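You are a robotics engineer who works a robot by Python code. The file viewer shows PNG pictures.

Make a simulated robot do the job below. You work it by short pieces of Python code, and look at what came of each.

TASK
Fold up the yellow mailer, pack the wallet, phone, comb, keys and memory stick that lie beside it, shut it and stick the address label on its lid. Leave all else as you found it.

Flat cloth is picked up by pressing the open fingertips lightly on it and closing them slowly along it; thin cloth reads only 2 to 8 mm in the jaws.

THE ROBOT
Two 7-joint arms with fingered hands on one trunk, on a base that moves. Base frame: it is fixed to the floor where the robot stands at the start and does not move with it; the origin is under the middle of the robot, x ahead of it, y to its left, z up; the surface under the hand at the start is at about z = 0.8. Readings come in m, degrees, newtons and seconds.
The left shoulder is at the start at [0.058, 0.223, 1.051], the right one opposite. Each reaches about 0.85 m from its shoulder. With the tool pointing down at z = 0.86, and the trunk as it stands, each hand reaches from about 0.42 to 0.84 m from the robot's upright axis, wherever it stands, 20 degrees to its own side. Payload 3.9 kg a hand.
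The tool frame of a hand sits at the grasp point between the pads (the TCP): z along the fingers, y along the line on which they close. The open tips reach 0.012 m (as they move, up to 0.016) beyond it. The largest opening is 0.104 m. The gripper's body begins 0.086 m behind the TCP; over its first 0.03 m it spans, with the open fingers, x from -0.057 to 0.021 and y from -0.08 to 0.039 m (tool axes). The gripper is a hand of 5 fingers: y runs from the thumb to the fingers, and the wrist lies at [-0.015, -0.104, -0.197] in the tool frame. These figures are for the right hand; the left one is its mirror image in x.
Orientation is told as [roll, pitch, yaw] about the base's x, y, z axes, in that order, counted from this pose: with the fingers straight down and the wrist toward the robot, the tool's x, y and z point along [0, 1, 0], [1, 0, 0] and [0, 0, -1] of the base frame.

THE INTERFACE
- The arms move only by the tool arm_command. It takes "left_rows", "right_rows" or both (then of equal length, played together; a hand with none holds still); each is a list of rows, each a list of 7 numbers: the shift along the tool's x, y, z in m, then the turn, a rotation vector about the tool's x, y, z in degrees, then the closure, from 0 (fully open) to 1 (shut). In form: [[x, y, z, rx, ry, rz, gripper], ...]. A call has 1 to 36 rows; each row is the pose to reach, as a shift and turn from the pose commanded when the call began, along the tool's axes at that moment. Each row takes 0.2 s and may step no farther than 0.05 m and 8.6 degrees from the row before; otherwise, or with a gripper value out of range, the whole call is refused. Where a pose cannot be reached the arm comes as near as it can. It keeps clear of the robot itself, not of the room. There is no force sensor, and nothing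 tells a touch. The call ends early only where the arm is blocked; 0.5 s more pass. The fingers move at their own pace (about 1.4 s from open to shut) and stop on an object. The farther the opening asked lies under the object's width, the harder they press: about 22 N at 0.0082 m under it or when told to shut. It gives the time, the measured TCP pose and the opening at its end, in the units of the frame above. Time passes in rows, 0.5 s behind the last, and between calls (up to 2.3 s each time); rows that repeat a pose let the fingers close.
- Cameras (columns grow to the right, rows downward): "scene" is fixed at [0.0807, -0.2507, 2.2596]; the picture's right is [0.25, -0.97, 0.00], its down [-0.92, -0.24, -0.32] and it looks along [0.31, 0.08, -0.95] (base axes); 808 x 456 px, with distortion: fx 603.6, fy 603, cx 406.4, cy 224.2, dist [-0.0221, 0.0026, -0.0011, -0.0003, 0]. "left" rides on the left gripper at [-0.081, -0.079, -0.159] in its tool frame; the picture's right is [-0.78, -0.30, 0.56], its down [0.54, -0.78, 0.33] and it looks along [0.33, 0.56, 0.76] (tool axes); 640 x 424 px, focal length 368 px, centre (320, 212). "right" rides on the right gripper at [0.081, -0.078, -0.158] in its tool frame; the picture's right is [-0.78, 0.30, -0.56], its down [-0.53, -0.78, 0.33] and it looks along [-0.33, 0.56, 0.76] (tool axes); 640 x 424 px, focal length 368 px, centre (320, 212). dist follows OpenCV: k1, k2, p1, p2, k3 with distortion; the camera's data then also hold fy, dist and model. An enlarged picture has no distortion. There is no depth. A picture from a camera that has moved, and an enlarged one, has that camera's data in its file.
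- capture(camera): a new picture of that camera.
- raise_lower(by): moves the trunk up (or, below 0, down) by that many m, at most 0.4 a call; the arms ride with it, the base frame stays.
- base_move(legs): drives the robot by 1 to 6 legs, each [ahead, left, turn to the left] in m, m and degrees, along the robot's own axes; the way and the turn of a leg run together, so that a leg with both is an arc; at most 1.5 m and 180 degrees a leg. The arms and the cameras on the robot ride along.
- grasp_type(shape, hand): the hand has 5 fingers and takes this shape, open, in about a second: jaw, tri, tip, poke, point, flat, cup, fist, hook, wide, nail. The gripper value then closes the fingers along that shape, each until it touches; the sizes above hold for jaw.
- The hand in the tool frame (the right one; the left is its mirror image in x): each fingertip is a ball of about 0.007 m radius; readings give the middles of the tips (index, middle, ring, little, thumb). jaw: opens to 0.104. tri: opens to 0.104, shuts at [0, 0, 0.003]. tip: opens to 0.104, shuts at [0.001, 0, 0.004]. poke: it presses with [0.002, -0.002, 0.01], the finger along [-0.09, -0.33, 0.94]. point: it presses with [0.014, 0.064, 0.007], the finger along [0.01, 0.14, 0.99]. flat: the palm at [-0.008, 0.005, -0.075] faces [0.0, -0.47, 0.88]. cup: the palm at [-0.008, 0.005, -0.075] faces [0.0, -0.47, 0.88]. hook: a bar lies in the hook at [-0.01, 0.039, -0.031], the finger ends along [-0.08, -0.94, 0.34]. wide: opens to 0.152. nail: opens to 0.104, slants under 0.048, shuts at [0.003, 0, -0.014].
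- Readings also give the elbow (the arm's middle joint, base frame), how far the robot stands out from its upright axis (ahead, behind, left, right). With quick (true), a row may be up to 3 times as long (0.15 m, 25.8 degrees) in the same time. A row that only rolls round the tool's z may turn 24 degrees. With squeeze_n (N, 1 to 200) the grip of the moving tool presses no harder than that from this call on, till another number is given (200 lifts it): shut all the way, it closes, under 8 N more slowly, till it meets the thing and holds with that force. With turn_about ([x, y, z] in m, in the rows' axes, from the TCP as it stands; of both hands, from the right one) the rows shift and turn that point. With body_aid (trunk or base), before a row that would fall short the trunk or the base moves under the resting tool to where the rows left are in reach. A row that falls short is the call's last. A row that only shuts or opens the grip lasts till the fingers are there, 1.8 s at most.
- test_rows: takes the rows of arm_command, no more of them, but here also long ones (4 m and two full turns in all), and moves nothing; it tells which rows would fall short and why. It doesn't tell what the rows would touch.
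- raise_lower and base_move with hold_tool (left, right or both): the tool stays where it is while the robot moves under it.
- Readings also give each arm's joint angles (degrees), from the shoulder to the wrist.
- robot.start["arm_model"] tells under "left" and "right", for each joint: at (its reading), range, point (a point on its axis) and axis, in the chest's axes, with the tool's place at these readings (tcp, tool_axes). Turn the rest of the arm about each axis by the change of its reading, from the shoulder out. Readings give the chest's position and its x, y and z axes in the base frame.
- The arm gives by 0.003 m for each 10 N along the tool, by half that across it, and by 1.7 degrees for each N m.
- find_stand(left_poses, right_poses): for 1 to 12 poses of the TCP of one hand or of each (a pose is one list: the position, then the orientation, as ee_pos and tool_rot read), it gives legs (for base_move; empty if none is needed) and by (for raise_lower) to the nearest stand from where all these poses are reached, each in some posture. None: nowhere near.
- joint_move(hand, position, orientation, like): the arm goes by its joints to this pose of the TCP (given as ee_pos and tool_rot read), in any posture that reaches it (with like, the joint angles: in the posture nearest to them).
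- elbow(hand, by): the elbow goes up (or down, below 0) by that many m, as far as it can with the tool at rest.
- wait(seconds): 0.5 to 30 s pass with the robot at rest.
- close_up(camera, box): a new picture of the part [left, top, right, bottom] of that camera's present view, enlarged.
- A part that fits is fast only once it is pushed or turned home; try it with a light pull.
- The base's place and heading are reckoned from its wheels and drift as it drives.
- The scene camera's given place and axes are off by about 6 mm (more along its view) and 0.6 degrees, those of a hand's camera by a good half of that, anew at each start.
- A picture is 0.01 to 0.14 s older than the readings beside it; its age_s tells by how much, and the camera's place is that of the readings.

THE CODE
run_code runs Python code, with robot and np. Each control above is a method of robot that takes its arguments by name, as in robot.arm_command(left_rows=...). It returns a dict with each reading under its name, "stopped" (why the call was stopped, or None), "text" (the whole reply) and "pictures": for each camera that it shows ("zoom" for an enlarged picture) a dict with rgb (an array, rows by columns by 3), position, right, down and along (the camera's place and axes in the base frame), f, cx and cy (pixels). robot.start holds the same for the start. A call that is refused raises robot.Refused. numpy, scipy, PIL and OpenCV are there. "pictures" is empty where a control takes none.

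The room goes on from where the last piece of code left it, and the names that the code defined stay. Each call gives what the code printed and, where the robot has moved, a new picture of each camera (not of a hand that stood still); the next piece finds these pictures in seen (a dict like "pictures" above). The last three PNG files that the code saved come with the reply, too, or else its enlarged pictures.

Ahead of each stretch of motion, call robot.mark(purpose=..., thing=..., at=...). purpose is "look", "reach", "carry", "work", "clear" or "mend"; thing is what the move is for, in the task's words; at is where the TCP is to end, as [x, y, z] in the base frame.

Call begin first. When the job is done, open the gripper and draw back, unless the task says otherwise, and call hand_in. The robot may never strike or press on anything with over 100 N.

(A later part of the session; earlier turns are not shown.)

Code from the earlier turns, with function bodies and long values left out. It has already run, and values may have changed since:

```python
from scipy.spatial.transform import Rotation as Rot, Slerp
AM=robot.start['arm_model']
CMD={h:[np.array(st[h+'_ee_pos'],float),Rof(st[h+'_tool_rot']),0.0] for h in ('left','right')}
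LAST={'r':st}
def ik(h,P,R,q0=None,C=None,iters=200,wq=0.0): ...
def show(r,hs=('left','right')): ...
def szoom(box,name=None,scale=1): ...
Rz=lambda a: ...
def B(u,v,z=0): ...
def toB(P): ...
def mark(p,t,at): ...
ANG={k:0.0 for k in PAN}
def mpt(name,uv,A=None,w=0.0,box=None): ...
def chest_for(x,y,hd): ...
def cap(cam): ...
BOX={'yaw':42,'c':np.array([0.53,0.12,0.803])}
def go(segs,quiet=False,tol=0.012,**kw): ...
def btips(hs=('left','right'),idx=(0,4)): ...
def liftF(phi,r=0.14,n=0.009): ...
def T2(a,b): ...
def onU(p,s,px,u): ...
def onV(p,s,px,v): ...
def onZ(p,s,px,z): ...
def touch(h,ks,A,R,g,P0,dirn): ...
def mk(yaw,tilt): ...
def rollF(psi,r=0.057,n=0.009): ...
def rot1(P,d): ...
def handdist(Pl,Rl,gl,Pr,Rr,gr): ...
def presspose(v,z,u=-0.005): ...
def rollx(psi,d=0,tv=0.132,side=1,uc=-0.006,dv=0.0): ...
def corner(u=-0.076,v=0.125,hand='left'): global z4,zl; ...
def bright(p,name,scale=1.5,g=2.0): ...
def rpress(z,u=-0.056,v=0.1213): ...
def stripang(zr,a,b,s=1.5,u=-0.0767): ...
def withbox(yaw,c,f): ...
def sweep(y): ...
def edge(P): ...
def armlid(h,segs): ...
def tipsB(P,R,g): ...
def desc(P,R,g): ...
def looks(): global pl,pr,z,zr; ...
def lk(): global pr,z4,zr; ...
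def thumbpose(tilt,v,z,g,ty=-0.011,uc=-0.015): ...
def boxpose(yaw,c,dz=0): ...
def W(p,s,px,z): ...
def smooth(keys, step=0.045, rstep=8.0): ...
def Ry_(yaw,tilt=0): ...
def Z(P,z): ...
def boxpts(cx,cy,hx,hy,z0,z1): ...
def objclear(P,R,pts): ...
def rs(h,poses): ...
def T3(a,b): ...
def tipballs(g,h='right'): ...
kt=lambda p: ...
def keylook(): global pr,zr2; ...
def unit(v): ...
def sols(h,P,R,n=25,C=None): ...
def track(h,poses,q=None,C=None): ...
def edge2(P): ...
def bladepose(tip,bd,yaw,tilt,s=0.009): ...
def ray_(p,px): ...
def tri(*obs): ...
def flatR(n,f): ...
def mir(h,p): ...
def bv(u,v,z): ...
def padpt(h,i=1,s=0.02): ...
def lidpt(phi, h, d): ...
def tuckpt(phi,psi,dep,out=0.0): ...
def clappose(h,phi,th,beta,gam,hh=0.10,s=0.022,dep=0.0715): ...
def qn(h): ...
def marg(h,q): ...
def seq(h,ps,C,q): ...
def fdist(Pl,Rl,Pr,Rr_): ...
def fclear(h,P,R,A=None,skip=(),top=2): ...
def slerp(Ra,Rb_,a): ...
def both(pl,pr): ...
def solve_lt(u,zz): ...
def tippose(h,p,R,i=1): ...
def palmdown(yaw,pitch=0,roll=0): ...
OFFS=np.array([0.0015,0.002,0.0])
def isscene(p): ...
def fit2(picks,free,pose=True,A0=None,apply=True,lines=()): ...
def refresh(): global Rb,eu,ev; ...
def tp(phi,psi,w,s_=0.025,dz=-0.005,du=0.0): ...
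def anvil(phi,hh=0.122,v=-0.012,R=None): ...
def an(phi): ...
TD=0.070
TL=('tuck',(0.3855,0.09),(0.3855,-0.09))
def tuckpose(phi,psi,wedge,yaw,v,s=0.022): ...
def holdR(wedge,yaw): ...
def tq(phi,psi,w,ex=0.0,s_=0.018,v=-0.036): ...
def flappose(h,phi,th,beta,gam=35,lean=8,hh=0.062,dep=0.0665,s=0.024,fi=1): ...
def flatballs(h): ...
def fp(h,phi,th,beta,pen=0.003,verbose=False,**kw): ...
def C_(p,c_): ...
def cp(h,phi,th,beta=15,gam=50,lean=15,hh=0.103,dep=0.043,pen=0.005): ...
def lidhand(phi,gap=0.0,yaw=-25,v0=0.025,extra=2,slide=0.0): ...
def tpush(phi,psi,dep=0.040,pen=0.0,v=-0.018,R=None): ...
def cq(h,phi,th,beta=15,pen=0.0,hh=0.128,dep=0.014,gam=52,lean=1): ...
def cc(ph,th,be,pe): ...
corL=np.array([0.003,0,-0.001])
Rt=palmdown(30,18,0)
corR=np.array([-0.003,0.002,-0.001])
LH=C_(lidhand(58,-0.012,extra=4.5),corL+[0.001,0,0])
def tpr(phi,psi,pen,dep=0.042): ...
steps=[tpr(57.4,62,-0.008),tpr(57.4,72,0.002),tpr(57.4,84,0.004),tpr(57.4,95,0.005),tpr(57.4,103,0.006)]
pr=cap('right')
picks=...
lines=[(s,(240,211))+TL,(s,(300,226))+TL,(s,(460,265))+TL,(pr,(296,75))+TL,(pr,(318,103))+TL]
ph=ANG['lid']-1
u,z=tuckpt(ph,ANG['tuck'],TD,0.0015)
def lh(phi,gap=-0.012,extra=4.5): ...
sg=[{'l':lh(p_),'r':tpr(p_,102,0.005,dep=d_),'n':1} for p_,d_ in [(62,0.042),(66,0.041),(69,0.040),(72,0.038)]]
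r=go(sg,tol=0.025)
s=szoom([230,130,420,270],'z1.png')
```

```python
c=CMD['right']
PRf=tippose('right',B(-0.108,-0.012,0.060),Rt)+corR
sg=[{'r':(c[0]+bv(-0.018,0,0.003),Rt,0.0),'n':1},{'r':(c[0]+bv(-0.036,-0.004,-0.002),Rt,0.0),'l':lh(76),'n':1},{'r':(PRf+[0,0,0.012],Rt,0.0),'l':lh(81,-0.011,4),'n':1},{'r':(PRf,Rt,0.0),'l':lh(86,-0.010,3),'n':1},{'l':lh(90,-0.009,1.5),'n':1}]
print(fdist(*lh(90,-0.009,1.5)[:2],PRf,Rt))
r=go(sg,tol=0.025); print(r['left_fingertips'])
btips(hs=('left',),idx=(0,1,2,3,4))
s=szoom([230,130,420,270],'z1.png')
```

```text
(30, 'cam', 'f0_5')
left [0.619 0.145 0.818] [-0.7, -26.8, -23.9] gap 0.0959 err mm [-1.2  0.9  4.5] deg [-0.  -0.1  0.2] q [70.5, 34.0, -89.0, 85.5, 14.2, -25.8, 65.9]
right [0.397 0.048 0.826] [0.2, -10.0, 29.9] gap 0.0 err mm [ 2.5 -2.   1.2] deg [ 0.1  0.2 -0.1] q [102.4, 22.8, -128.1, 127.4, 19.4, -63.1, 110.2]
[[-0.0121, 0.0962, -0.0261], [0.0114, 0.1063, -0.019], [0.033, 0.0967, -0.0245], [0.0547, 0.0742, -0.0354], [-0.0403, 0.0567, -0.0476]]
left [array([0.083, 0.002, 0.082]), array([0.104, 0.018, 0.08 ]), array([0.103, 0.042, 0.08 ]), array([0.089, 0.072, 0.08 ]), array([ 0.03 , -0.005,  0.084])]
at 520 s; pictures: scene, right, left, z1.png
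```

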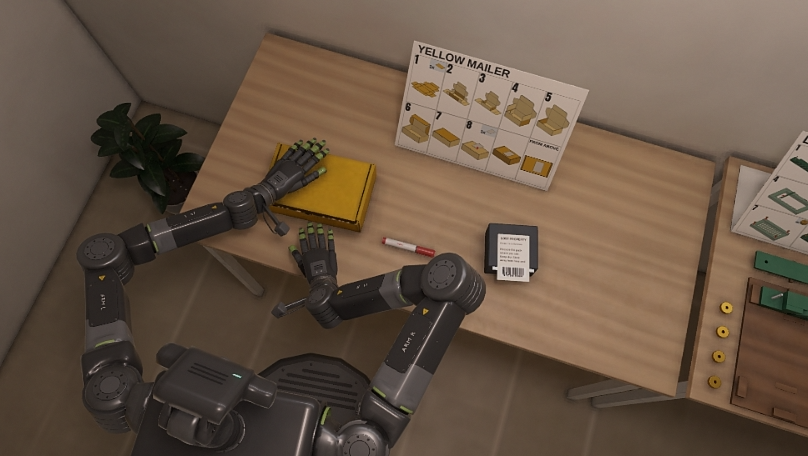

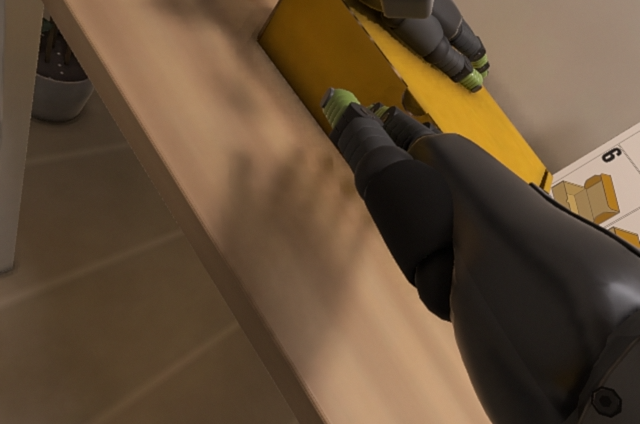

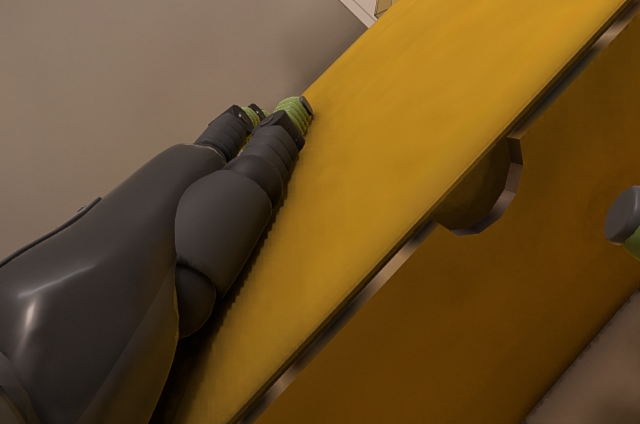

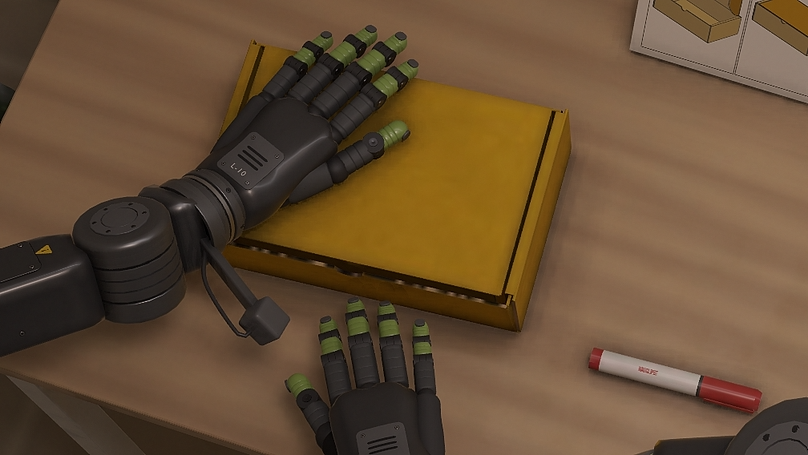

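```python
pr=cap('right'); pl=cap('left')
picks=[(s,(502,295),'lid',(0.3155,-0.116)),(s,(520,331),'base',(-0.0795,-0.125)),(s,(507,307),'front',(-0.158,-0.1235)),(s,(561,111),'back',(0.1595,-0.1235)),(s,(254,43),'back',(0.1595,0.1235)),(pr,(259,38),'base',(-0.0795,0.125))]
LC=('lid',(0.3155,0.1),(0.3155,-0.1)); FT_=('front',(-0.158,0.1),(-0.158,-0.1))
lines=[(pl,(300,355))+LC+(),(pl,(580,48))+LC,(pl,(300,367))+FT_,(pl,(590,53))+FT_,(s,(280,256))+FT_,(s,(460,296))+FT_,(s,(280,246))+LC]
ANG.update(lid=91,tuck=85)
fit2(picks,['lid','front'],pose=True,lines=lines); Rb=Rz(BOX['yaw'])
print('wall top',np.round(toB(mpt('front',(-0.158,0),None,0.0)[0]),4),'crease',np.round(toB(mpt('lid',(0.3155,0),None,0.0)[0]),4))
btips(hs=('right',),idx=(0,1,2,3))
z2=szoom([335,205,385,245],'z2.png'); bright(z2,'z2.png',1,1.6)
```

```text
{'lid': 93.9, 'front': 85.8} yaw 2.06 [0.598 0.102 0.803] res [1.1 2.4 0.4 2.1 1.6 4. ] [-0.4  1.2 -0.5  0.2  0.3  0.2 -1.2]
wall top [-0.085  0.     0.078] crease [-0.073  0.     0.071]
right [array([-0.128,  0.006,  0.063]), array([-0.109, -0.011,  0.061]), array([-0.106, -0.033,  0.064]), array([-0.117, -0.064,  0.072])]
at 520 s; pictures: z2.png
```

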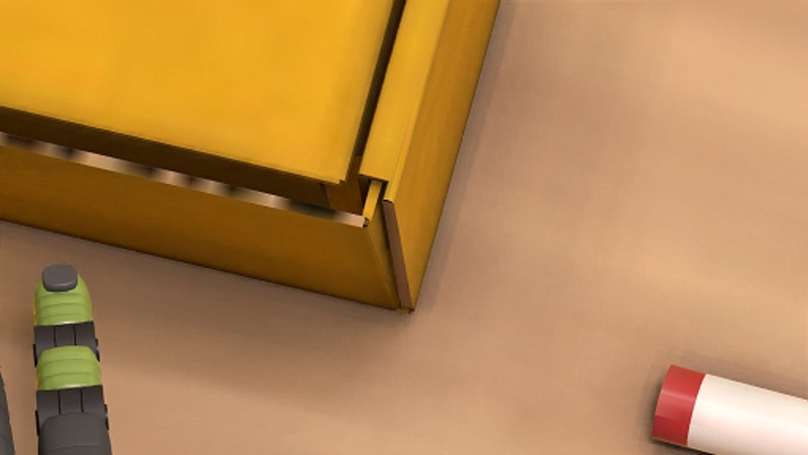

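```python
Pf=tippose('right',B(-0.086,-0.012,0.060),Rt)+corR
mark('work','mailer front wall',Pf)
r=go([{'r':(Pf+bv(-0.010,0,0),Rt,0.0),'n':1},{'r':(Pf,Rt,0.0),'l':(CMD['left'][0]-[0,0,0.003],CMD['left'][1],0.0),'n':2}],tol=0.025)
robot.wait(seconds=4)
btips(hs=('right',),idx=(0,1,2,3))
z2=szoom([335,205,385,245],'z2.png'); bright(z2,'z2.png',1,1.6)
s=szoom([230,130,420,270],'z1.png')
```

```text
left [0.616 0.143 0.818] [-0.7, -26.8, -23.9] gap 0.0 err mm [-4.  -0.5  7.4] deg [-0.  -0.1  0.2] q [70.3, 33.9, -88.9, 85.4, 14.0, -25.9, 66.0]
right [0.417 0.045 0.827] [0.0, -10.4, 30.1] gap 0.0 err mm [ 0.3 -2.5  2. ] deg [ 0.1 -0.3  0.1] q [102.6, 23.9, -128.0, 124.2, 19.8, -59.3, 108.1]
right [array([-0.109,  0.003,  0.065]), array([-0.09 , -0.013,  0.063]), array([-0.089, -0.035,  0.064]), array([-0.098, -0.067,  0.073])]
at 525 s; pictures: scene, right, z2.png, z1.png
```

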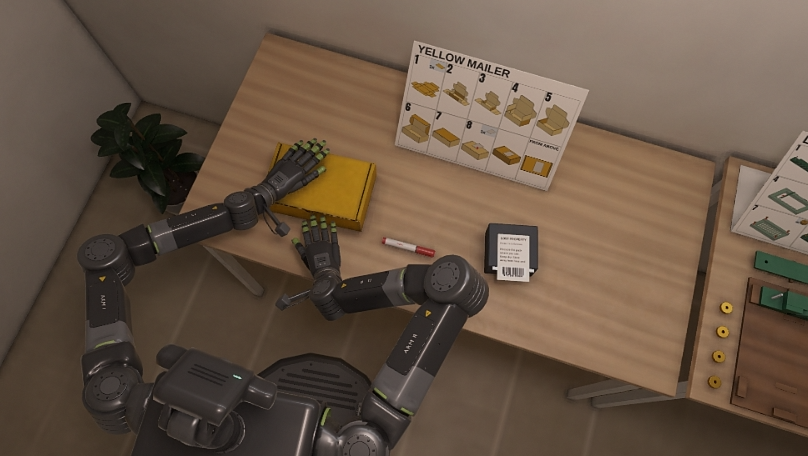

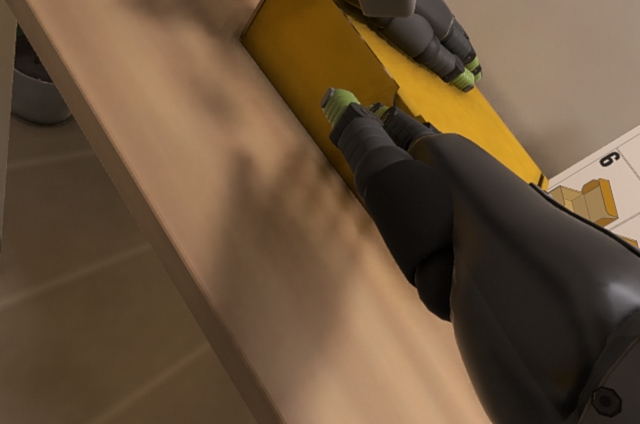

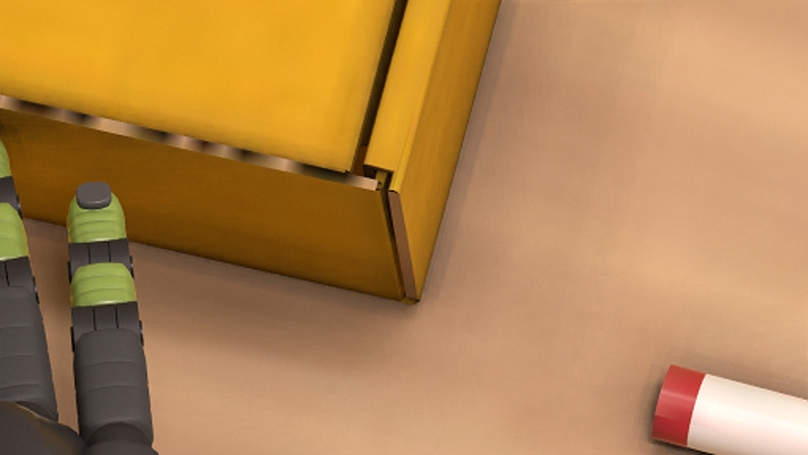

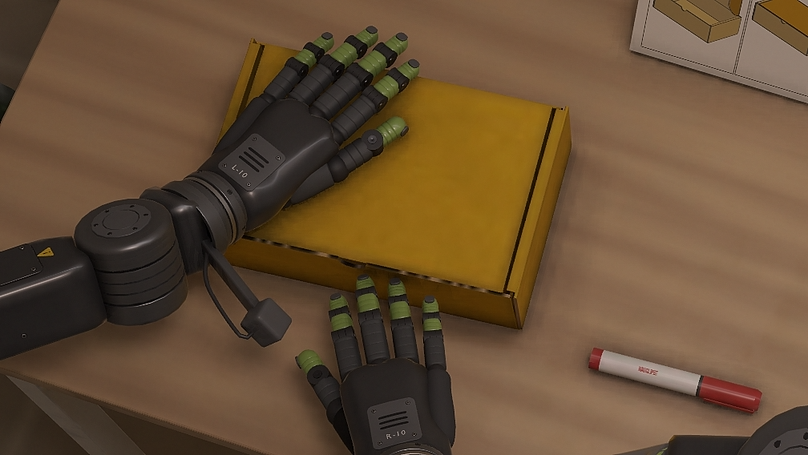

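```python
zc=szoom([455,125,565,187],'z1.png'); bright(zc,'z1.png',1,1.4)
zl=szoom([470,218,560,292],'z2.png'); bright(zl,'z2.png',1,1.5)
```

```text
at 525 s; pictures: z1.png, z2.png
```

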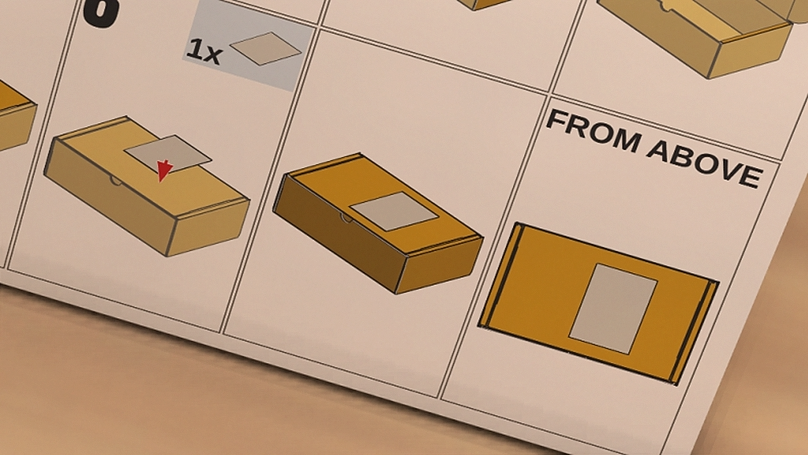

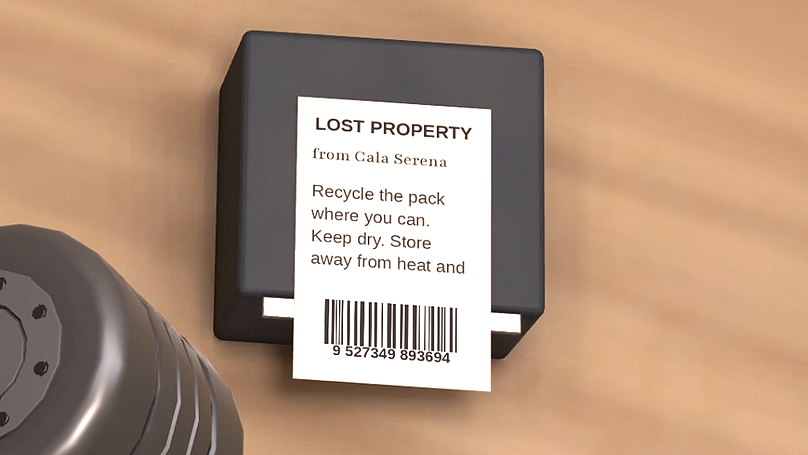

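```python
LCp=[(298,97),(491,110),(491,391),(293,379)]
LC3=np.array([W(zl,1,px,0.886) for px in LCp])+OFFS; print(LC3)
for px in [(247,32),(541,50),(541,311),(243,291)]: print(np.round(W(zl,1,px,0.885)+OFFS,4))
fm=(LC3[2]+LC3[3])/2; bm=(LC3[0]+LC3[1])/2; la=unit(bm-fm); print(np.degrees(np.arctan2(la[1],la[0])),np.linalg.norm(bm-fm),np.linalg.norm(LC3[2]-LC3[3]))
Pl0=fm+la*0.012
C0=chest_for(*LAST['r']['robot x, y, heading']); print(type(C0),C0 if not isinstance(C0,tuple) else [np.round(x,3) for x in C0])
```

```text
[[ 0.582 -0.361  0.886]
 [ 0.597 -0.435  0.886]
 [ 0.485 -0.457  0.886]
 [ 0.47  -0.383  0.886]]
[ 0.604 -0.336  0.885]
[ 0.627 -0.45   0.885]
[ 0.522 -0.47   0.885]
[ 0.499 -0.357  0.885]
11.132424602830222 0.11394402134381591 0.07593681584053939
<class 'tuple'> [array([-0.015,  0.026,  1.137]), array([[ 0.994, -0.088,  0.069],
       [ 0.088,  0.996,  0.006],
       [-0.069, -0.   ,  0.998]])]
at 525 s; pictures: none, as the robot has not moved
```

```python
def Cs(x,y,hd,dz=0):
    C=chest_for(x,y,hd); return (C[0]+[0,0,dz],C[1])
x0,y0,h0=LAST['r']['robot x, y, heading']
Pp_=B(-0.043,-0.02,0.105)
def best(h,P,R,C):
    out=[]
    for q0 in ([100,25,-125,120,20,-60,108],[60,15,-90,110,-40,-90,85],[35,15,-64,100,-50,-66,79],[110,60,-140,110,-20,-80,130]):
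        o=ik(h,P,R,np.array(q0,float),C); out.append((int(o[1]*1000),-marg(h,o[0]),np.round(o[0]).tolist(),np.round(o[2][3],2).tolist()))
    return sorted(out)[0]
for st in [(x0,y0,h0,0),(x0,y0,h0,-0.12),(x0,y0-0.12,h0,0),(x0-0.04,y0-0.15,h0,0),(x0,y0,h0-15,0)]:
    C=Cs(*st); print(np.round(st,2))
    for yw,tl in [(11,55),(11,65),(-10,55),(-10,65)]:
        print('   ',yw,tl,best('right',Pl0,Ry_(yw,tl),C),best('right',Pp_,Ry_(yw-9,tl),C)[:2])
```

```text
[-0.    0.03  4.9   0.  ]
    11 55 (7, -2, [95.0, 95.0, -135.0, 103.0, -90.0, -45.0, 170.0], [0.06, -0.52, 1.12]) (0, -34)
    11 65 (11, -2, [12.0, 88.0, -59.0, 99.0, -90.0, -63.0, 170.0], [0.09, -0.51, 1.11]) (0, -35)
    -10 55 (0, -30, [4.0, 90.0, -47.0, 114.0, -56.0, -62.0, 141.0], [0.09, -0.52, 1.12]) (0, -20)
    -10 65 (0, -27, [4.0, 84.0, -49.0, 109.0, -67.0, -70.0, 145.0], [0.08, -0.51, 1.09]) (0, -20)
[-0.    0.03  4.9  -0.12]
    11 55 (0, -12, [137.0, 119.0, -135.0, 113.0, -28.0, 4.0, 99.0], [-0.03, -0.49, 0.91]) (0, -31)
    11 65 (10, -2, [88.0, 104.0, -113.0, 113.0, -90.0, -39.0, 170.0], [0.01, -0.52, 1.01]) (0, -33)
    -10 55 (0, -18, [14.0, 109.0, -48.0, 126.0, -41.0, -58.0, 142.0], [0.07, -0.5, 1.11]) (0, -17)
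    -10 65 (0, -20, [9.0, 104.0, -47.0, 124.0, -53.0, -69.0, 145.0], [0.08, -0.51, 1.08]) (0, -19)
[-0.   -0.09  4.9   0.  ]
    11 55 (0, -26, [9.0, 85.0, -48.0, 118.0, -71.0, -48.0, 143.0], [0.09, -0.63, 1.09]) (0, -19)
    11 65 (0, -23, [10.0, 80.0, -52.0, 112.0, -84.0, -57.0, 149.0], [0.09, -0.63, 1.06]) (0, -18)
    -10 55 (0, -19, [10.0, 73.0, -46.0, 125.0, -50.0, -67.0, 112.0], [0.1, -0.62, 1.03]) (0, -2)
    -10 65 (0, -25, [10.0, 69.0, -50.0, 119.0, -65.0, -72.0, 119.0], [0.1, -0.61, 1.01]) (2, -2)
[-0.04 -0.12  4.9   0.  ]
    11 55 (0, -30, [15.0, 75.0, -45.0, 114.0, -64.0, -40.0, 131.0], [0.06, -0.65, 1.04]) (0, -12)
    11 65 (0, -30, [16.0, 71.0, -50.0, 109.0, -81.0, -49.0, 142.0], [0.07, -0.64, 1.02]) (0, -11)
    -10 55 (0, -24, [17.0, 63.0, -46.0, 120.0, -46.0, -64.0, 103.0], [0.08, -0.62, 0.98]) (27, -2)
    -10 65 (0, -30, [51.0, 66.0, -93.0, 114.0, -55.0, -82.0, 122.0], [0.14, -0.62, 1.03]) (33, -2)
[ -0.     0.03 -10.1    0.  ]
    11 55 (7, -2, [71.0, 74.0, -104.0, 96.0, -90.0, -37.0, 170.0], [0.03, -0.52, 1.09]) (0, -25)
    11 65 (13, -2, [72.0, 70.0, -111.0, 92.0, -90.0, -54.0, 170.0], [0.05, -0.51, 1.08]) (0, -24)
    -10 55 (0, -38, [23.0, 65.0, -44.0, 106.0, -54.0, -37.0, 117.0], [-0.01, -0.49, 1.0]) (0, -10)
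    -10 65 (0, -38, [22.0, 62.0, -48.0, 101.0, -74.0, -44.0, 134.0], [-0.0, -0.49, 0.98]) (0, -10)
at 525 s; pictures: none, as the robot has not moved
```

```python
print(CMD)
r=LAST['r']
show(r)
print(btips('lr',range(5)) if False else '')
p=cap('scene')
from PIL import Image
Image.fromarray(p['rgb']).save('s.png')
import inspect
```

```text
{'left': [array([0.62 , 0.144, 0.81 ]), array([[ 0.413,  0.815,  0.406],
       [ 0.911, -0.364, -0.195],
       [-0.011,  0.45 , -0.893]]), 0.0], 'right': [array([0.416, 0.048, 0.825]), array([[-0.5  ,  0.853,  0.152],
       [ 0.866,  0.492,  0.088],
       [ 0.   ,  0.175, -0.984]]), 0.0]}
left [0.616 0.143 0.818] [-0.7, -26.8, -23.9] gap 0.0 err mm [-4.  -0.5  7.4] deg [-0.  -0.1  0.2] q [70.3, 33.9, -88.9, 85.4, 14.0, -25.9, 66.0]
right [0.417 0.045 0.827] [0.0, -10.4, 30.1] gap 0.0 err mm [ 0.3 -2.5  2. ] deg [ 0.1 -0.3  0.1] q [102.6, 23.9, -128.0, 124.2, 19.8, -59.3, 108.1]

at 525 s; pictures: s.png
```

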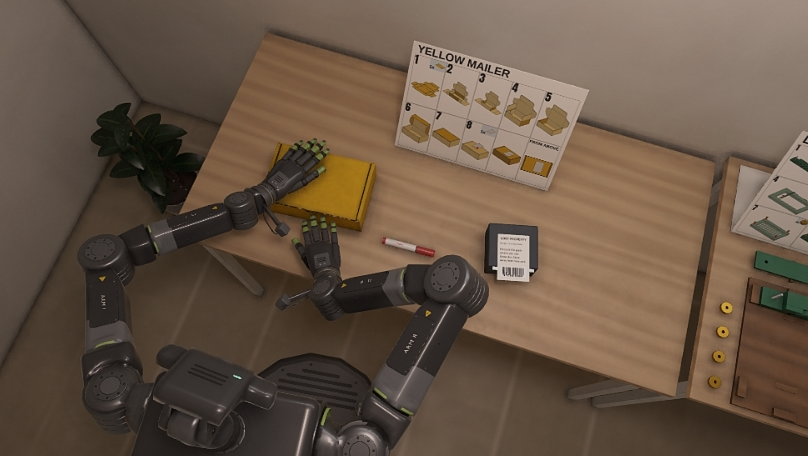

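```python
a=szoom([440,115,570,190],'a.png')
b=szoom([470,215,560,290],'b.png')
c=szoom([255,130,395,240],'c.png')
print(LAST['r']['text'])
```

```text
t: 520.9
left_ee_pos: [0.6162, 0.1434, 0.8179]
left_tool_rot: [-0.7, -26.8, -23.9]
left_finger_gap: 0.0
left_shape: flat
left_fingertips: [[-0.0115, 0.0969, -0.026], [0.0114, 0.1063, -0.019], [0.033, 0.0967, -0.0245], [0.0547, 0.0742, -0.0354], [-0.0364, 0.0583, -0.0466]]
left_joint angles: [70.3, 33.9, -88.9, 85.4, 14.0, -25.9, 66.0]
left_elbow: [0.2483, 0.4378, 1.0255]
right_ee_pos: [0.4166, 0.0455, 0.8268]
right_tool_rot: [0.0, -10.4, 30.1]
right_finger_gap: 0.0
right_shape: flat
right_fingertips: [[0.012, 0.0966, -0.0237], [-0.0115, 0.105, -0.0202], [-0.0311, 0.0957, -0.023], [-0.0553, 0.0754, -0.0365], [0.0412, 0.0573, -0.0477]]
right_joint angles: [102.6, 23.9, -128.0, 124.2, 19.8, -59.3, 108.1]
right_elbow: [0.3582, -0.2854, 1.1691]
left joints allow a turn about the tool's z of: [120.0, -180.0]
right joints allow a turn about the tool's z of: [100.0, -260.0]
trunk travel left (down, up): [-0.253, 0.138]
robot x, y, heading: [-0.0042, 0.0308, 4.9]
stands out: [0.723, 0.393, 0.457, 0.415]
chest position: [-0.0148, 0.0264, 1.1373]
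chest axes: [[0.9937, 0.088, -0.0693], [-0.0882, 0.9961, -0.0002], [0.069, 0.0063, 0.9976]]
at 525 s; pictures: a.png, b.png, c.png
```

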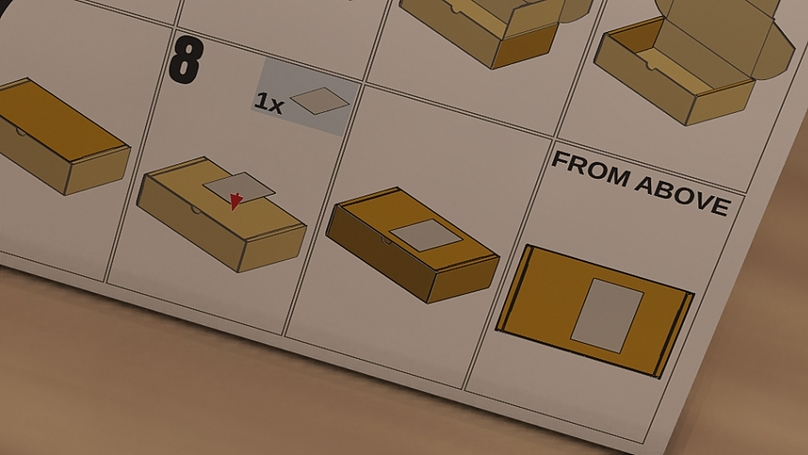

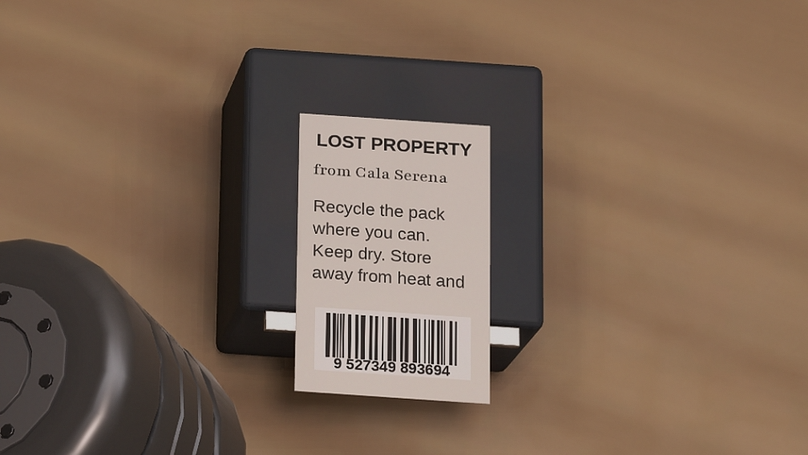

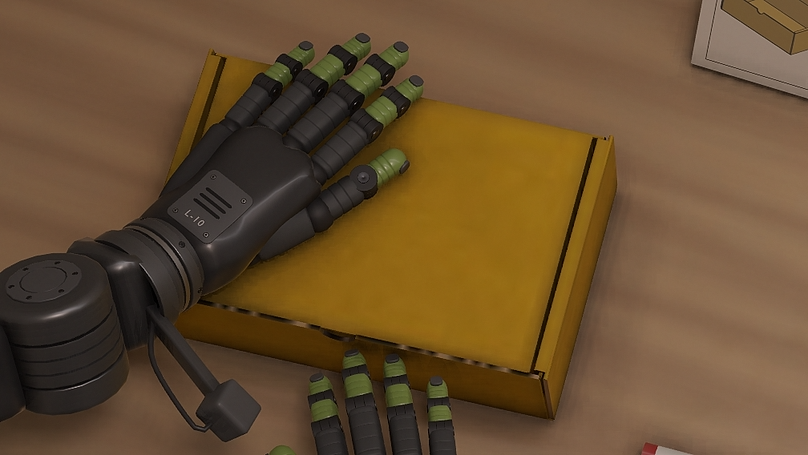

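```python
print(Pl0,fm,la,BOX)
C=(np.array(LAST['r']['chest position']),np.array(LAST['r']['chest axes']).T)
def Rlab(yaw,tilt,sw): return Ry_(yaw,tilt)@Rot.from_euler('y',sw,degrees=True).as_matrix()
P0,Rr0,_=CMD['right']
for tilt in (55,65,72):
  for sw in (0,-10,-20,-30):
    Rk=Rlab(11.1,tilt,sw); Pk=Z(Pl0,0.886)
    pre=Pk-0.05*Z(la,0) if len(la)==3 else None
    keys=[(P0,Rr0,0),(P0+bv(-0.03,-0.02,0.03),Rr0,0),(np.array([0.42,-0.2,0.92]),slerp(Rr0,Rk,0.55),0),(pre,Rk,0),(Pk,Rk,0)]
    ps=smooth(keys)
    o,q,el=seq('right',ps,C,qn('right'))
    Rp=Rlab(2,tilt,sw); Pp=B(-0.043,-0.02,0.10)
    ps2=smooth([(Pk,Rk,1),(Pk+np.array([-0.02,0,0.07]),Rk,1),(Pp+np.array([0,0,0.06]),Rp,1),(Pp,Rp,1)])
    o2,q2,el2=seq('right',ps2,C,q)
    print(tilt,sw,np.round(Rk[:,2],2),'max err',max(x[0] for x in o),'min marg',min(x[1] for x in o),q.round(),el.round(2),'|',max(x[0] for x in o2),min(x[1] for x in o2),q2.round(),el2.round(2))
print(AM['right']['range'])
```

```text
[ 0.489 -0.418  0.886] [ 0.478 -0.42   0.886] [0.981 0.193 0.   ] {'yaw': np.float64(2.058329317119701), 'c': array([0.598, 0.102, 0.803])}
55 0 [ 0.8   0.16 -0.57] max err 18 min marg 2 [  94.   95. -134.  104.  -90.  -45.  170.] [ 0.06 -0.52  1.12] | 8 2 [  74.   15. -105.  100.  -24.  -95.  106.] [ 0.35 -0.23  1.02]
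55 -10 [ 0.83 -0.02 -0.56] max err 25 min marg 2 [  89.   94. -131.  108.  -77.  -50.  153.] [ 0.06 -0.52  1.12] | 0 9 [  77.    8. -109.   95.  -17. -104.  103.] [ 0.36 -0.19  1.04]
55 -20 [ 0.82 -0.19 -0.54] max err 29 min marg 2 [  80.   91. -124.  112.  -64.  -59.  136.] [ 0.08 -0.52  1.12] | 0 3 [  73.    3. -105.   88.  -19. -110.   94.] [ 0.35 -0.16  1.02]
55 -30 [ 0.79 -0.35 -0.5 ] max err 34 min marg 2 [  77.   86. -122.  115.  -55.  -71.  122.] [ 0.1  -0.51  1.11] | 0 2 [  62.   -1.  -91.   79.  -36. -109.   77.] [ 0.32 -0.14  0.96]
65 0 [ 0.89  0.17 -0.42] max err 19 min marg 2 [ 17.  88. -64.  99. -90. -63. 170.] [ 0.09 -0.51  1.11] | 10 2 [ 63.  16. -99.  96. -44. -92. 103.] [ 0.32 -0.24  0.97]
65 -10 [ 0.91  0.   -0.42] max err 26 min marg 2 [  77.   87. -127.  102.  -80.  -68.  159.] [ 0.1  -0.51  1.12] | 0 9 [  70.    8. -108.   90.  -33. -105.  103.] [ 0.34 -0.19  1.  ]
65 -20 [ 0.9  -0.17 -0.4 ] max err 31 min marg 2 [  73.   85. -124.  107.  -70.  -74.  144.] [ 0.11 -0.51  1.11] | 0 2 [  68.    3. -105.   83.  -33. -110.   95.] [ 0.33 -0.16  0.99]
65 -30 [ 0.87 -0.34 -0.37] max err 33 min marg 2 [  72.   81. -124.  109.  -61.  -84.  132.] [ 0.13 -0.5   1.1 ] | 0 2 [  59.   -2.  -93.   74.  -46. -110.   83.] [ 0.31 -0.13  0.95]
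72 0 [ 0.93  0.18 -0.31] max err 19 min marg 2 [ 47.  84. -98.  95. -90. -74. 170.] [ 0.1  -0.51  1.1 ] | 11 2 [ 53.  15. -89.  91. -60. -85. 101.] [ 0.29 -0.24  0.92]
72 -10 [ 0.95  0.01 -0.3 ] max err 25 min marg 2 [  72.   82. -127.   98.  -80.  -79.  161.] [ 0.12 -0.51  1.1 ] | 0 9 [  67.    7. -107.   86.  -43. -105.  104.] [ 0.33 -0.19  0.98]
72 -20 [ 0.94 -0.16 -0.29] max err 30 min marg 2 [  71.   80. -125.  102.  -71.  -85.  148.] [ 0.13 -0.5   1.1 ] | 0 2 [  65.    2. -105.   79.  -42. -110.   98.] [ 0.33 -0.16  0.97]
72 -30 [ 0.9  -0.33 -0.27] max err 33 min marg 2 [  71.   76. -126.  105.  -62.  -93.  137.] [ 0.15 -0.5   1.09] | 0 2 [  57.   -3.  -94.   69.  -52. -110.   88.] [ 0.3  -0.13  0.94]
[[-66.0, 170.0], [-23.0, 147.0], [-147.0, 147.0], [2.0, 144.0], [-164.0, 164.0], [-115.0, 115.0], [-172.0, 172.0]]
at 525 s; pictures: none, as the robot has not moved
```

```python
res=[]
Rk=Rlab(11.1,65,0); Pk=Z(Pl0,0.886); pre=Pk-0.05*la
Rp=Rlab(2,65,0); Pp=B(-0.043,-0.02,0.10)
for x in (-0.004,-0.05,-0.10):
  for y in (0.031,-0.05,-0.10,-0.15):
    for hd in (5,-5,-12):
        C2=Cs(x,y,hd,0)
        b=best('right',pre,Rk,C2)
        ps=smooth([(pre,Rk,0),(Pk,Rk,0),(Pk+np.array([-0.02,0,0.07]),Rk,1),(Pp+np.array([0,0,0.06]),Rp,1),(Pp,Rp,1),(Pp+bv(-0.05,0,0),Rp,1)])
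        o,q,el=seq('right',ps,C2,np.array(b[2]))
        ol=ik('left',CMD['left'][0]+bv(0.0,-0.06,0),CMD['left'][1],qn('left'),C2)
        res.append((min(min(t[1] for t in o),-b[1]),x,y,hd,max(t[0] for t in o),b[2],b[3],q.round().tolist(),el.round(2).tolist(),int(ol[1]*1000),marg('left',ol[0])))
for t in sorted(res,reverse=True): print(t)
```

```text
(13, -0.004, -0.05, 5, 0, [3.0, 90.0, -57.0, 113.0, -88.0, -70.0, 159.0], [0.08, -0.6, 1.12], [34.0, -0.0, -70.0, 90.0, -71.0, -74.0, 83.0], [0.21, -0.24, 0.86], 0, 57)
(13, -0.004, -0.05, -5, 0, [14.0, 77.0, -53.0, 109.0, -95.0, -50.0, 159.0], [0.0, -0.59, 1.05], [36.0, -7.0, -75.0, 83.0, -70.0, -70.0, 86.0], [0.19, -0.23, 0.87], 0, 51)
(12, -0.004, -0.1, 5, 0, [4.0, 85.0, -57.0, 118.0, -85.0, -67.0, 148.0], [0.08, -0.64, 1.09], [36.0, -9.0, -72.0, 80.0, -72.0, -75.0, 85.0], [0.22, -0.24, 0.87], 0, 54)
(12, -0.05, -0.05, 5, 0, [7.0, 85.0, -53.0, 107.0, -88.0, -60.0, 160.0], [0.04, -0.59, 1.09], [39.0, -1.0, -68.0, 83.0, -68.0, -71.0, 87.0], [0.19, -0.23, 0.87], 0, 51)
(12, -0.05, -0.05, -5, 0, [56.0, 74.0, -96.0, 102.0, -87.0, -54.0, 160.0], [0.02, -0.59, 1.07], [58.0, -7.0, -95.0, 75.0, -48.0, -82.0, 100.0], [0.22, -0.24, 0.95], 0, 59)
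(12, -0.05, -0.1, 5, 0, [9.0, 80.0, -53.0, 113.0, -84.0, -58.0, 149.0], [0.05, -0.64, 1.07], [42.0, -9.0, -70.0, 72.0, -69.0, -72.0, 89.0], [0.19, -0.23, 0.89], 0, 47)
(10, -0.1, -0.05, 5, 0, [13.0, 78.0, -49.0, 100.0, -90.0, -50.0, 161.0], [0.0, -0.58, 1.06], [44.0, -2.0, -67.0, 74.0, -66.0, -66.0, 92.0], [0.16, -0.22, 0.89], 0, 37)
(9, -0.1, -0.1, 5, 0, [15.0, 74.0, -50.0, 105.0, -84.0, -49.0, 150.0], [0.01, -0.63, 1.03], [47.0, -11.0, -69.0, 62.0, -67.0, -67.0, 95.0], [0.16, -0.22, 0.91], 0, 30)
(8, -0.004, -0.05, -12, 0, [58.0, 71.0, -97.0, 105.0, -91.0, -52.0, 159.0], [0.01, -0.59, 1.06], [55.0, -12.0, -98.0, 79.0, -51.0, -83.0, 97.0], [0.23, -0.24, 0.93], 0, 45)
(8, -0.1, -0.05, -5, 0, [59.0, 68.0, -94.0, 94.0, -87.0, -49.0, 162.0], [-0.0, -0.58, 1.05], [61.0, -10.0, -93.0, 63.0, -47.0, -74.0, 106.0], [0.18, -0.22, 0.96], 0, 51)
(5, -0.05, -0.05, -12, 0, [59.0, 65.0, -95.0, 98.0, -90.0, -48.0, 161.0], [-0.0, -0.58, 1.05], [58.0, -14.0, -96.0, 69.0, -49.0, -77.0, 102.0], [0.2, -0.23, 0.95], 0, 56)
(4, -0.004, -0.1, -5, 0, [15.0, 73.0, -54.0, 114.0, -89.0, -48.0, 147.0], [0.01, -0.64, 1.03], [38.0, -16.0, -77.0, 72.0, -71.0, -71.0, 88.0], [0.19, -0.23, 0.88], 0, 52)
(4, -0.004, -0.15, 5, 0, [7.0, 78.0, -57.0, 123.0, -82.0, -65.0, 137.0], [0.09, -0.69, 1.06], [39.0, -17.0, -73.0, 67.0, -72.0, -76.0, 89.0], [0.22, -0.24, 0.89], 0, 49)
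(2, -0.004, 0.031, 5, 11, [18.0, 93.0, -75.0, 104.0, -90.0, -72.0, 170.0], [0.08, -0.52, 1.14], [61.0, 16.0, -101.0, 104.0, -47.0, -99.0, 99.0], [0.32, -0.24, 0.96], 0, 48)
(2, -0.004, 0.031, -5, 12, [90.0, 80.0, -139.0, 100.0, -90.0, -64.0, 170.0], [0.04, -0.52, 1.12], [70.0, 4.0, -112.0, 97.0, -37.0, -99.0, 108.0], [0.3, -0.23, 1.0], 0, 53)
(2, -0.004, 0.031, -12, 14, [83.0, 72.0, -127.0, 97.0, -90.0, -60.0, 170.0], [0.02, -0.52, 1.1], [64.0, 1.0, -105.0, 93.0, -44.0, -89.0, 103.0], [0.26, -0.24, 0.97], 0, 46)
(2, -0.004, -0.1, -12, 16, [22.0, 64.0, -54.0, 110.0, -93.0, -37.0, 147.0], [-0.02, -0.62, 0.99], [52.0, -21.0, -96.0, 67.0, -53.0, -80.0, 98.0], [0.22, -0.24, 0.93], 0, 46)
(2, -0.004, -0.15, -5, 26, [17.0, 67.0, -56.0, 118.0, -84.0, -48.0, 134.0], [0.02, -0.67, 1.0], [53.0, -21.0, -95.0, 64.0, -52.0, -83.0, 97.0], [0.22, -0.26, 0.92], 0, 54)
(2, -0.004, -0.15, -12, 67, [22.0, 58.0, -56.0, 114.0, -85.0, -38.0, 133.0], [-0.01, -0.65, 0.96], [45.0, -21.0, -89.0, 66.0, -62.0, -71.0, 93.0], [0.22, -0.29, 0.93], 0, 49)
(2, -0.05, 0.031, 5, 14, [-10.0, 89.0, -38.0, 99.0, -90.0, -63.0, 170.0], [0.04, -0.52, 1.11], [80.0, 10.0, -120.0, 97.0, -27.0, -103.0, 118.0], [0.31, -0.2, 1.05], 0, 42)
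(2, -0.05, 0.031, -5, 16, [70.0, 77.0, -111.0, 95.0, -90.0, -57.0, 170.0], [0.01, -0.52, 1.09], [58.0, 7.0, -93.0, 89.0, -49.0, -81.0, 100.0], [0.22, -0.24, 0.94], 0, 57)
(2, -0.05, 0.031, -12, 19, [73.0, 68.0, -111.0, 91.0, -90.0, -53.0, 170.0], [-0.0, -0.51, 1.08], [61.0, -0.0, -98.0, 84.0, -47.0, -78.0, 103.0], [0.2, -0.23, 0.96], 0, 58)
(2, -0.05, -0.1, -5, 0, [20.0, 66.0, -52.0, 108.0, -89.0, -41.0, 147.0], [-0.01, -0.62, 1.0], [48.0, -17.0, -82.0, 63.0, -62.0, -72.0, 96.0], [0.18, -0.23, 0.92], 0, 56)
(2, -0.05, -0.1, -12, 31, [27.0, 57.0, -53.0, 103.0, -95.0, -31.0, 149.0], [-0.04, -0.6, 0.96], [54.0, -21.0, -93.0, 60.0, -53.0, -73.0, 101.0], [0.17, -0.24, 0.92], 0, 57)
(2, -0.05, -0.15, 5, 0, [12.0, 74.0, -53.0, 117.0, -80.0, -57.0, 137.0], [0.05, -0.68, 1.03], [46.0, -18.0, -73.0, 59.0, -68.0, -73.0, 94.0], [0.19, -0.23, 0.91], 0, 40)
(2, -0.05, -0.15, -5, 41, [22.0, 61.0, -54.0, 112.0, -82.0, -41.0, 134.0], [-0.0, -0.66, 0.98], [58.0, -21.0, -96.0, 58.0, -47.0, -77.0, 102.0], [0.2, -0.26, 0.94], 0, 52)
(2, -0.05, -0.15, -12, 79, [27.0, 52.0, -55.0, 107.0, -85.0, -32.0, 134.0], [-0.03, -0.64, 0.94], [50.0, -21.0, -88.0, 60.0, -58.0, -67.0, 97.0], [0.19, -0.29, 0.95], 0, 60)
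(2, -0.1, 0.031, 5, 19, [24.0, 83.0, -64.0, 93.0, -90.0, -55.0, 170.0], [0.0, -0.51, 1.09], [36.0, 9.0, -58.0, 88.0, -67.0, -59.0, 88.0], [0.13, -0.21, 0.87], 0, 32)
(2, -0.1, 0.031, -5, 22, [62.0, 71.0, -97.0, 88.0, -90.0, -50.0, 170.0], [-0.01, -0.51, 1.07], [58.0, 4.0, -89.0, 79.0, -50.0, -72.0, 103.0], [0.17, -0.22, 0.95], 0, 50)
(2, -0.1, 0.031, -12, 27, [65.0, 62.0, -96.0, 83.0, -92.0, -45.0, 170.0], [-0.02, -0.5, 1.06], [61.0, -4.0, -94.0, 72.0, -48.0, -69.0, 107.0], [0.16, -0.21, 0.96], 0, 61)
(2, -0.1, -0.05, -12, 14, [61.0, 58.0, -93.0, 88.0, -90.0, -44.0, 164.0], [-0.02, -0.57, 1.03], [55.0, -18.0, -86.0, 56.0, -57.0, -64.0, 105.0], [0.14, -0.2, 0.94], 0, 58)
(2, -0.1, -0.1, -5, 17, [26.0, 59.0, -50.0, 99.0, -92.0, -34.0, 149.0], [-0.04, -0.61, 0.97], [58.0, -21.0, -89.0, 50.0, -52.0, -70.0, 106.0], [0.16, -0.21, 0.96], 0, 46)
(2, -0.1, -0.1, -12, 54, [33.0, 50.0, -53.0, 94.0, -99.0, -27.0, 153.0], [-0.05, -0.59, 0.95], [60.0, -21.0, -96.0, 53.0, -47.0, -67.0, 107.0], [0.14, -0.24, 0.95], 0, 54)
(2, -0.1, -0.15, 5, 11, [17.0, 68.0, -51.0, 109.0, -79.0, -48.0, 138.0], [0.02, -0.66, 1.01], [61.0, -19.0, -91.0, 46.0, -46.0, -76.0, 107.0], [0.19, -0.22, 0.97], 0, 24)
(2, -0.1, -0.15, -5, 59, [27.0, 55.0, -52.0, 103.0, -83.0, -35.0, 135.0], [-0.02, -0.64, 0.95], [62.0, -21.0, -95.0, 50.0, -45.0, -70.0, 107.0], [0.16, -0.26, 0.96], 0, 39)
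(2, -0.1, -0.15, -12, 98, [32.0, 45.0, -54.0, 98.0, -87.0, -27.0, 136.0], [-0.04, -0.62, 0.93], [60.0, -21.0, -95.0, 53.0, -47.0, -66.0, 104.0], [0.14, -0.29, 0.95], 0, 48)
at 525 s; pictures: none, as the robot has not moved
```

```python
for tilt in (58,65):
  for sw in (-10,-15,-20):
   for mid in ([0.50,-0.2,0.97],[0.54,-0.2,0.96]):
    Rk=Rlab(11.1,tilt,sw); Pk=Z(Pl0,0.886)
    pre=Pk-0.04*la
    keys=[(P0,Rr0,0),(P0+bv(-0.02,-0.02,0.02),Rr0,0),(P0+bv(0.0,-0.10,0.10),slerp(Rr0,Rk,0.15),0),(np.array(mid),slerp(Rr0,Rk,0.5),0),(np.array([0.46,-0.36,0.93]),slerp(Rr0,Rk,0.9),0),(pre,Rk,0),(Pk,Rk,0)]
    ps=smooth(keys)
    o,q,el=seq('right',ps,C,qn('right'))
    Rp=Rlab(2,tilt,sw); Pp=B(-0.043,-0.02,0.10)
    ps2=smooth([(Pk,Rk,1),(Pk+np.array([-0.02,0,0.07]),Rk,1),(Pp+np.array([0,0,0.06]),Rp,1),(Pp,Rp,1)])
    o2,q2,el2=seq('right',ps2,C,q)
    print(tilt,sw,mid,'max err',max(x[0] for x in o),'min marg',min(x[1] for x in o),q.round(),el.round(2),'|',max(x[0] for x in o2),min(x[1] for x in o2),q2.round(),el2.round(2))
print(o)
```

```text
58 -10 [0.5, -0.2, 0.97] max err 0 min marg 2 [ 101.   93. -145.  106.  -79.  -54.  155.] [ 0.07 -0.52  1.12] | 0 7 [  81.    6. -116.   94.  -14. -107.  110.] [ 0.36 -0.18  1.05]
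58 -10 [0.54, -0.2, 0.96] max err 0 min marg 2 [ 101.   93. -145.  106.  -79.  -54.  155.] [ 0.07 -0.52  1.12] | 0 7 [  81.    6. -116.   94.  -14. -107.  110.] [ 0.36 -0.18  1.05]
58 -15 [0.5, -0.2, 0.97] max err 0 min marg 2 [ 100.   91. -145.  109.  -72.  -59.  146.] [ 0.08 -0.52  1.12] | 0 4 [  80.    3. -115.   91.  -13. -110.  106.] [ 0.36 -0.16  1.05]
58 -15 [0.54, -0.2, 0.96] max err 0 min marg 2 [ 100.   91. -145.  109.  -72.  -59.  146.] [ 0.08 -0.52  1.12] | 0 4 [  80.    3. -115.   91.  -13. -110.  106.] [ 0.36 -0.16  1.05]
58 -20 [0.5, -0.2, 0.97] max err 0 min marg 2 [  99.   89. -145.  111.  -66.  -64.  139.] [ 0.09 -0.51  1.12] | 0 2 [  73.    3. -106.   87.  -22. -110.   96.] [ 0.35 -0.16  1.01]
58 -20 [0.54, -0.2, 0.96] max err 0 min marg 2 [  99.   89. -145.  111.  -66.  -64.  139.] [ 0.09 -0.51  1.12] | 0 2 [  73.    3. -106.   87.  -22. -110.   96.] [ 0.35 -0.16  1.01]
65 -10 [0.5, -0.2, 0.97] max err 0 min marg 2 [  94.   86. -145.  102.  -79.  -69.  159.] [ 0.1  -0.51  1.12] | 0 5 [  77.    5. -116.   90.  -24. -109.  110.] [ 0.35 -0.18  1.03]
65 -10 [0.54, -0.2, 0.96] max err 0 min marg 2 [  94.   86. -145.  102.  -79.  -69.  159.] [ 0.1  -0.51  1.12] | 0 5 [  77.    5. -116.   90.  -24. -109.  110.] [ 0.35 -0.18  1.03]
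65 -15 [0.5, -0.2, 0.97] max err 0 min marg 2 [  93.   85. -145.  105.  -73.  -73.  152.] [ 0.11 -0.51  1.12] | 0 2 [  75.    3. -113.   87.  -25. -111.  105.] [ 0.35 -0.16  1.02]
65 -15 [0.54, -0.2, 0.96] max err 0 min marg 2 [  93.   85. -145.  105.  -73.  -73.  152.] [ 0.11 -0.51  1.12] | 0 2 [  75.    3. -113.   87.  -25. -111.  105.] [ 0.35 -0.16  1.02]
65 -20 [0.5, -0.2, 0.97] max err 0 min marg 2 [  91.   83. -144.  107.  -68.  -77.  145.] [ 0.12 -0.51  1.12] | 0 2 [  68.    3. -105.   83.  -33. -110.   96.] [ 0.34 -0.16  0.99]
65 -20 [0.54, -0.2, 0.96] max err 0 min marg 2 [  91.   83. -144.  107.  -68.  -77.  145.] [ 0.12 -0.51  1.12] | 0 2 [  68.    3. -105.   83.  -33. -110.   96.] [ 0.34 -0.16  0.99]
[(0, 13), (0, 8), (0, 4), (0, 3), (0, 4), (0, 8), (0, 9), (0, 9), (0, 9), (0, 8), (0, 6), (0, 3), (0, 2), (0, 2), (0, 2), (0, 3)]
at 525 s; pictures: none, as the robot has not moved
```

```python
Pw=P0+bv(-0.022,-0.025,0.022)
mark('clear','yellow mailer',Pw)
go(rs('r',smooth([(P0,Rr0,0),(P0+bv(-0.008,-0.003,0.002),Rr0,0),(Pw,Rr0,0)],step=0.015)))
c=szoom([255,130,395,240],'c.png')
pr=cap('right'); pl=cap('left')
bright(pr,'a.png',1,1.5) ; bright(pl,'b.png',1,1.5)
```

```text
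right [0.397 0.021 0.849] [0.3, -10.0, 29.9] gap 0.0 err mm [ 1.6 -1.3  2.1] deg [ 0.2  0.2 -0. ] q [104.5, 30.5, -126.0, 132.2, 21.3, -62.3, 104.8]
at 526 s; pictures: scene, right, left, c.png, a.png, b.png
```

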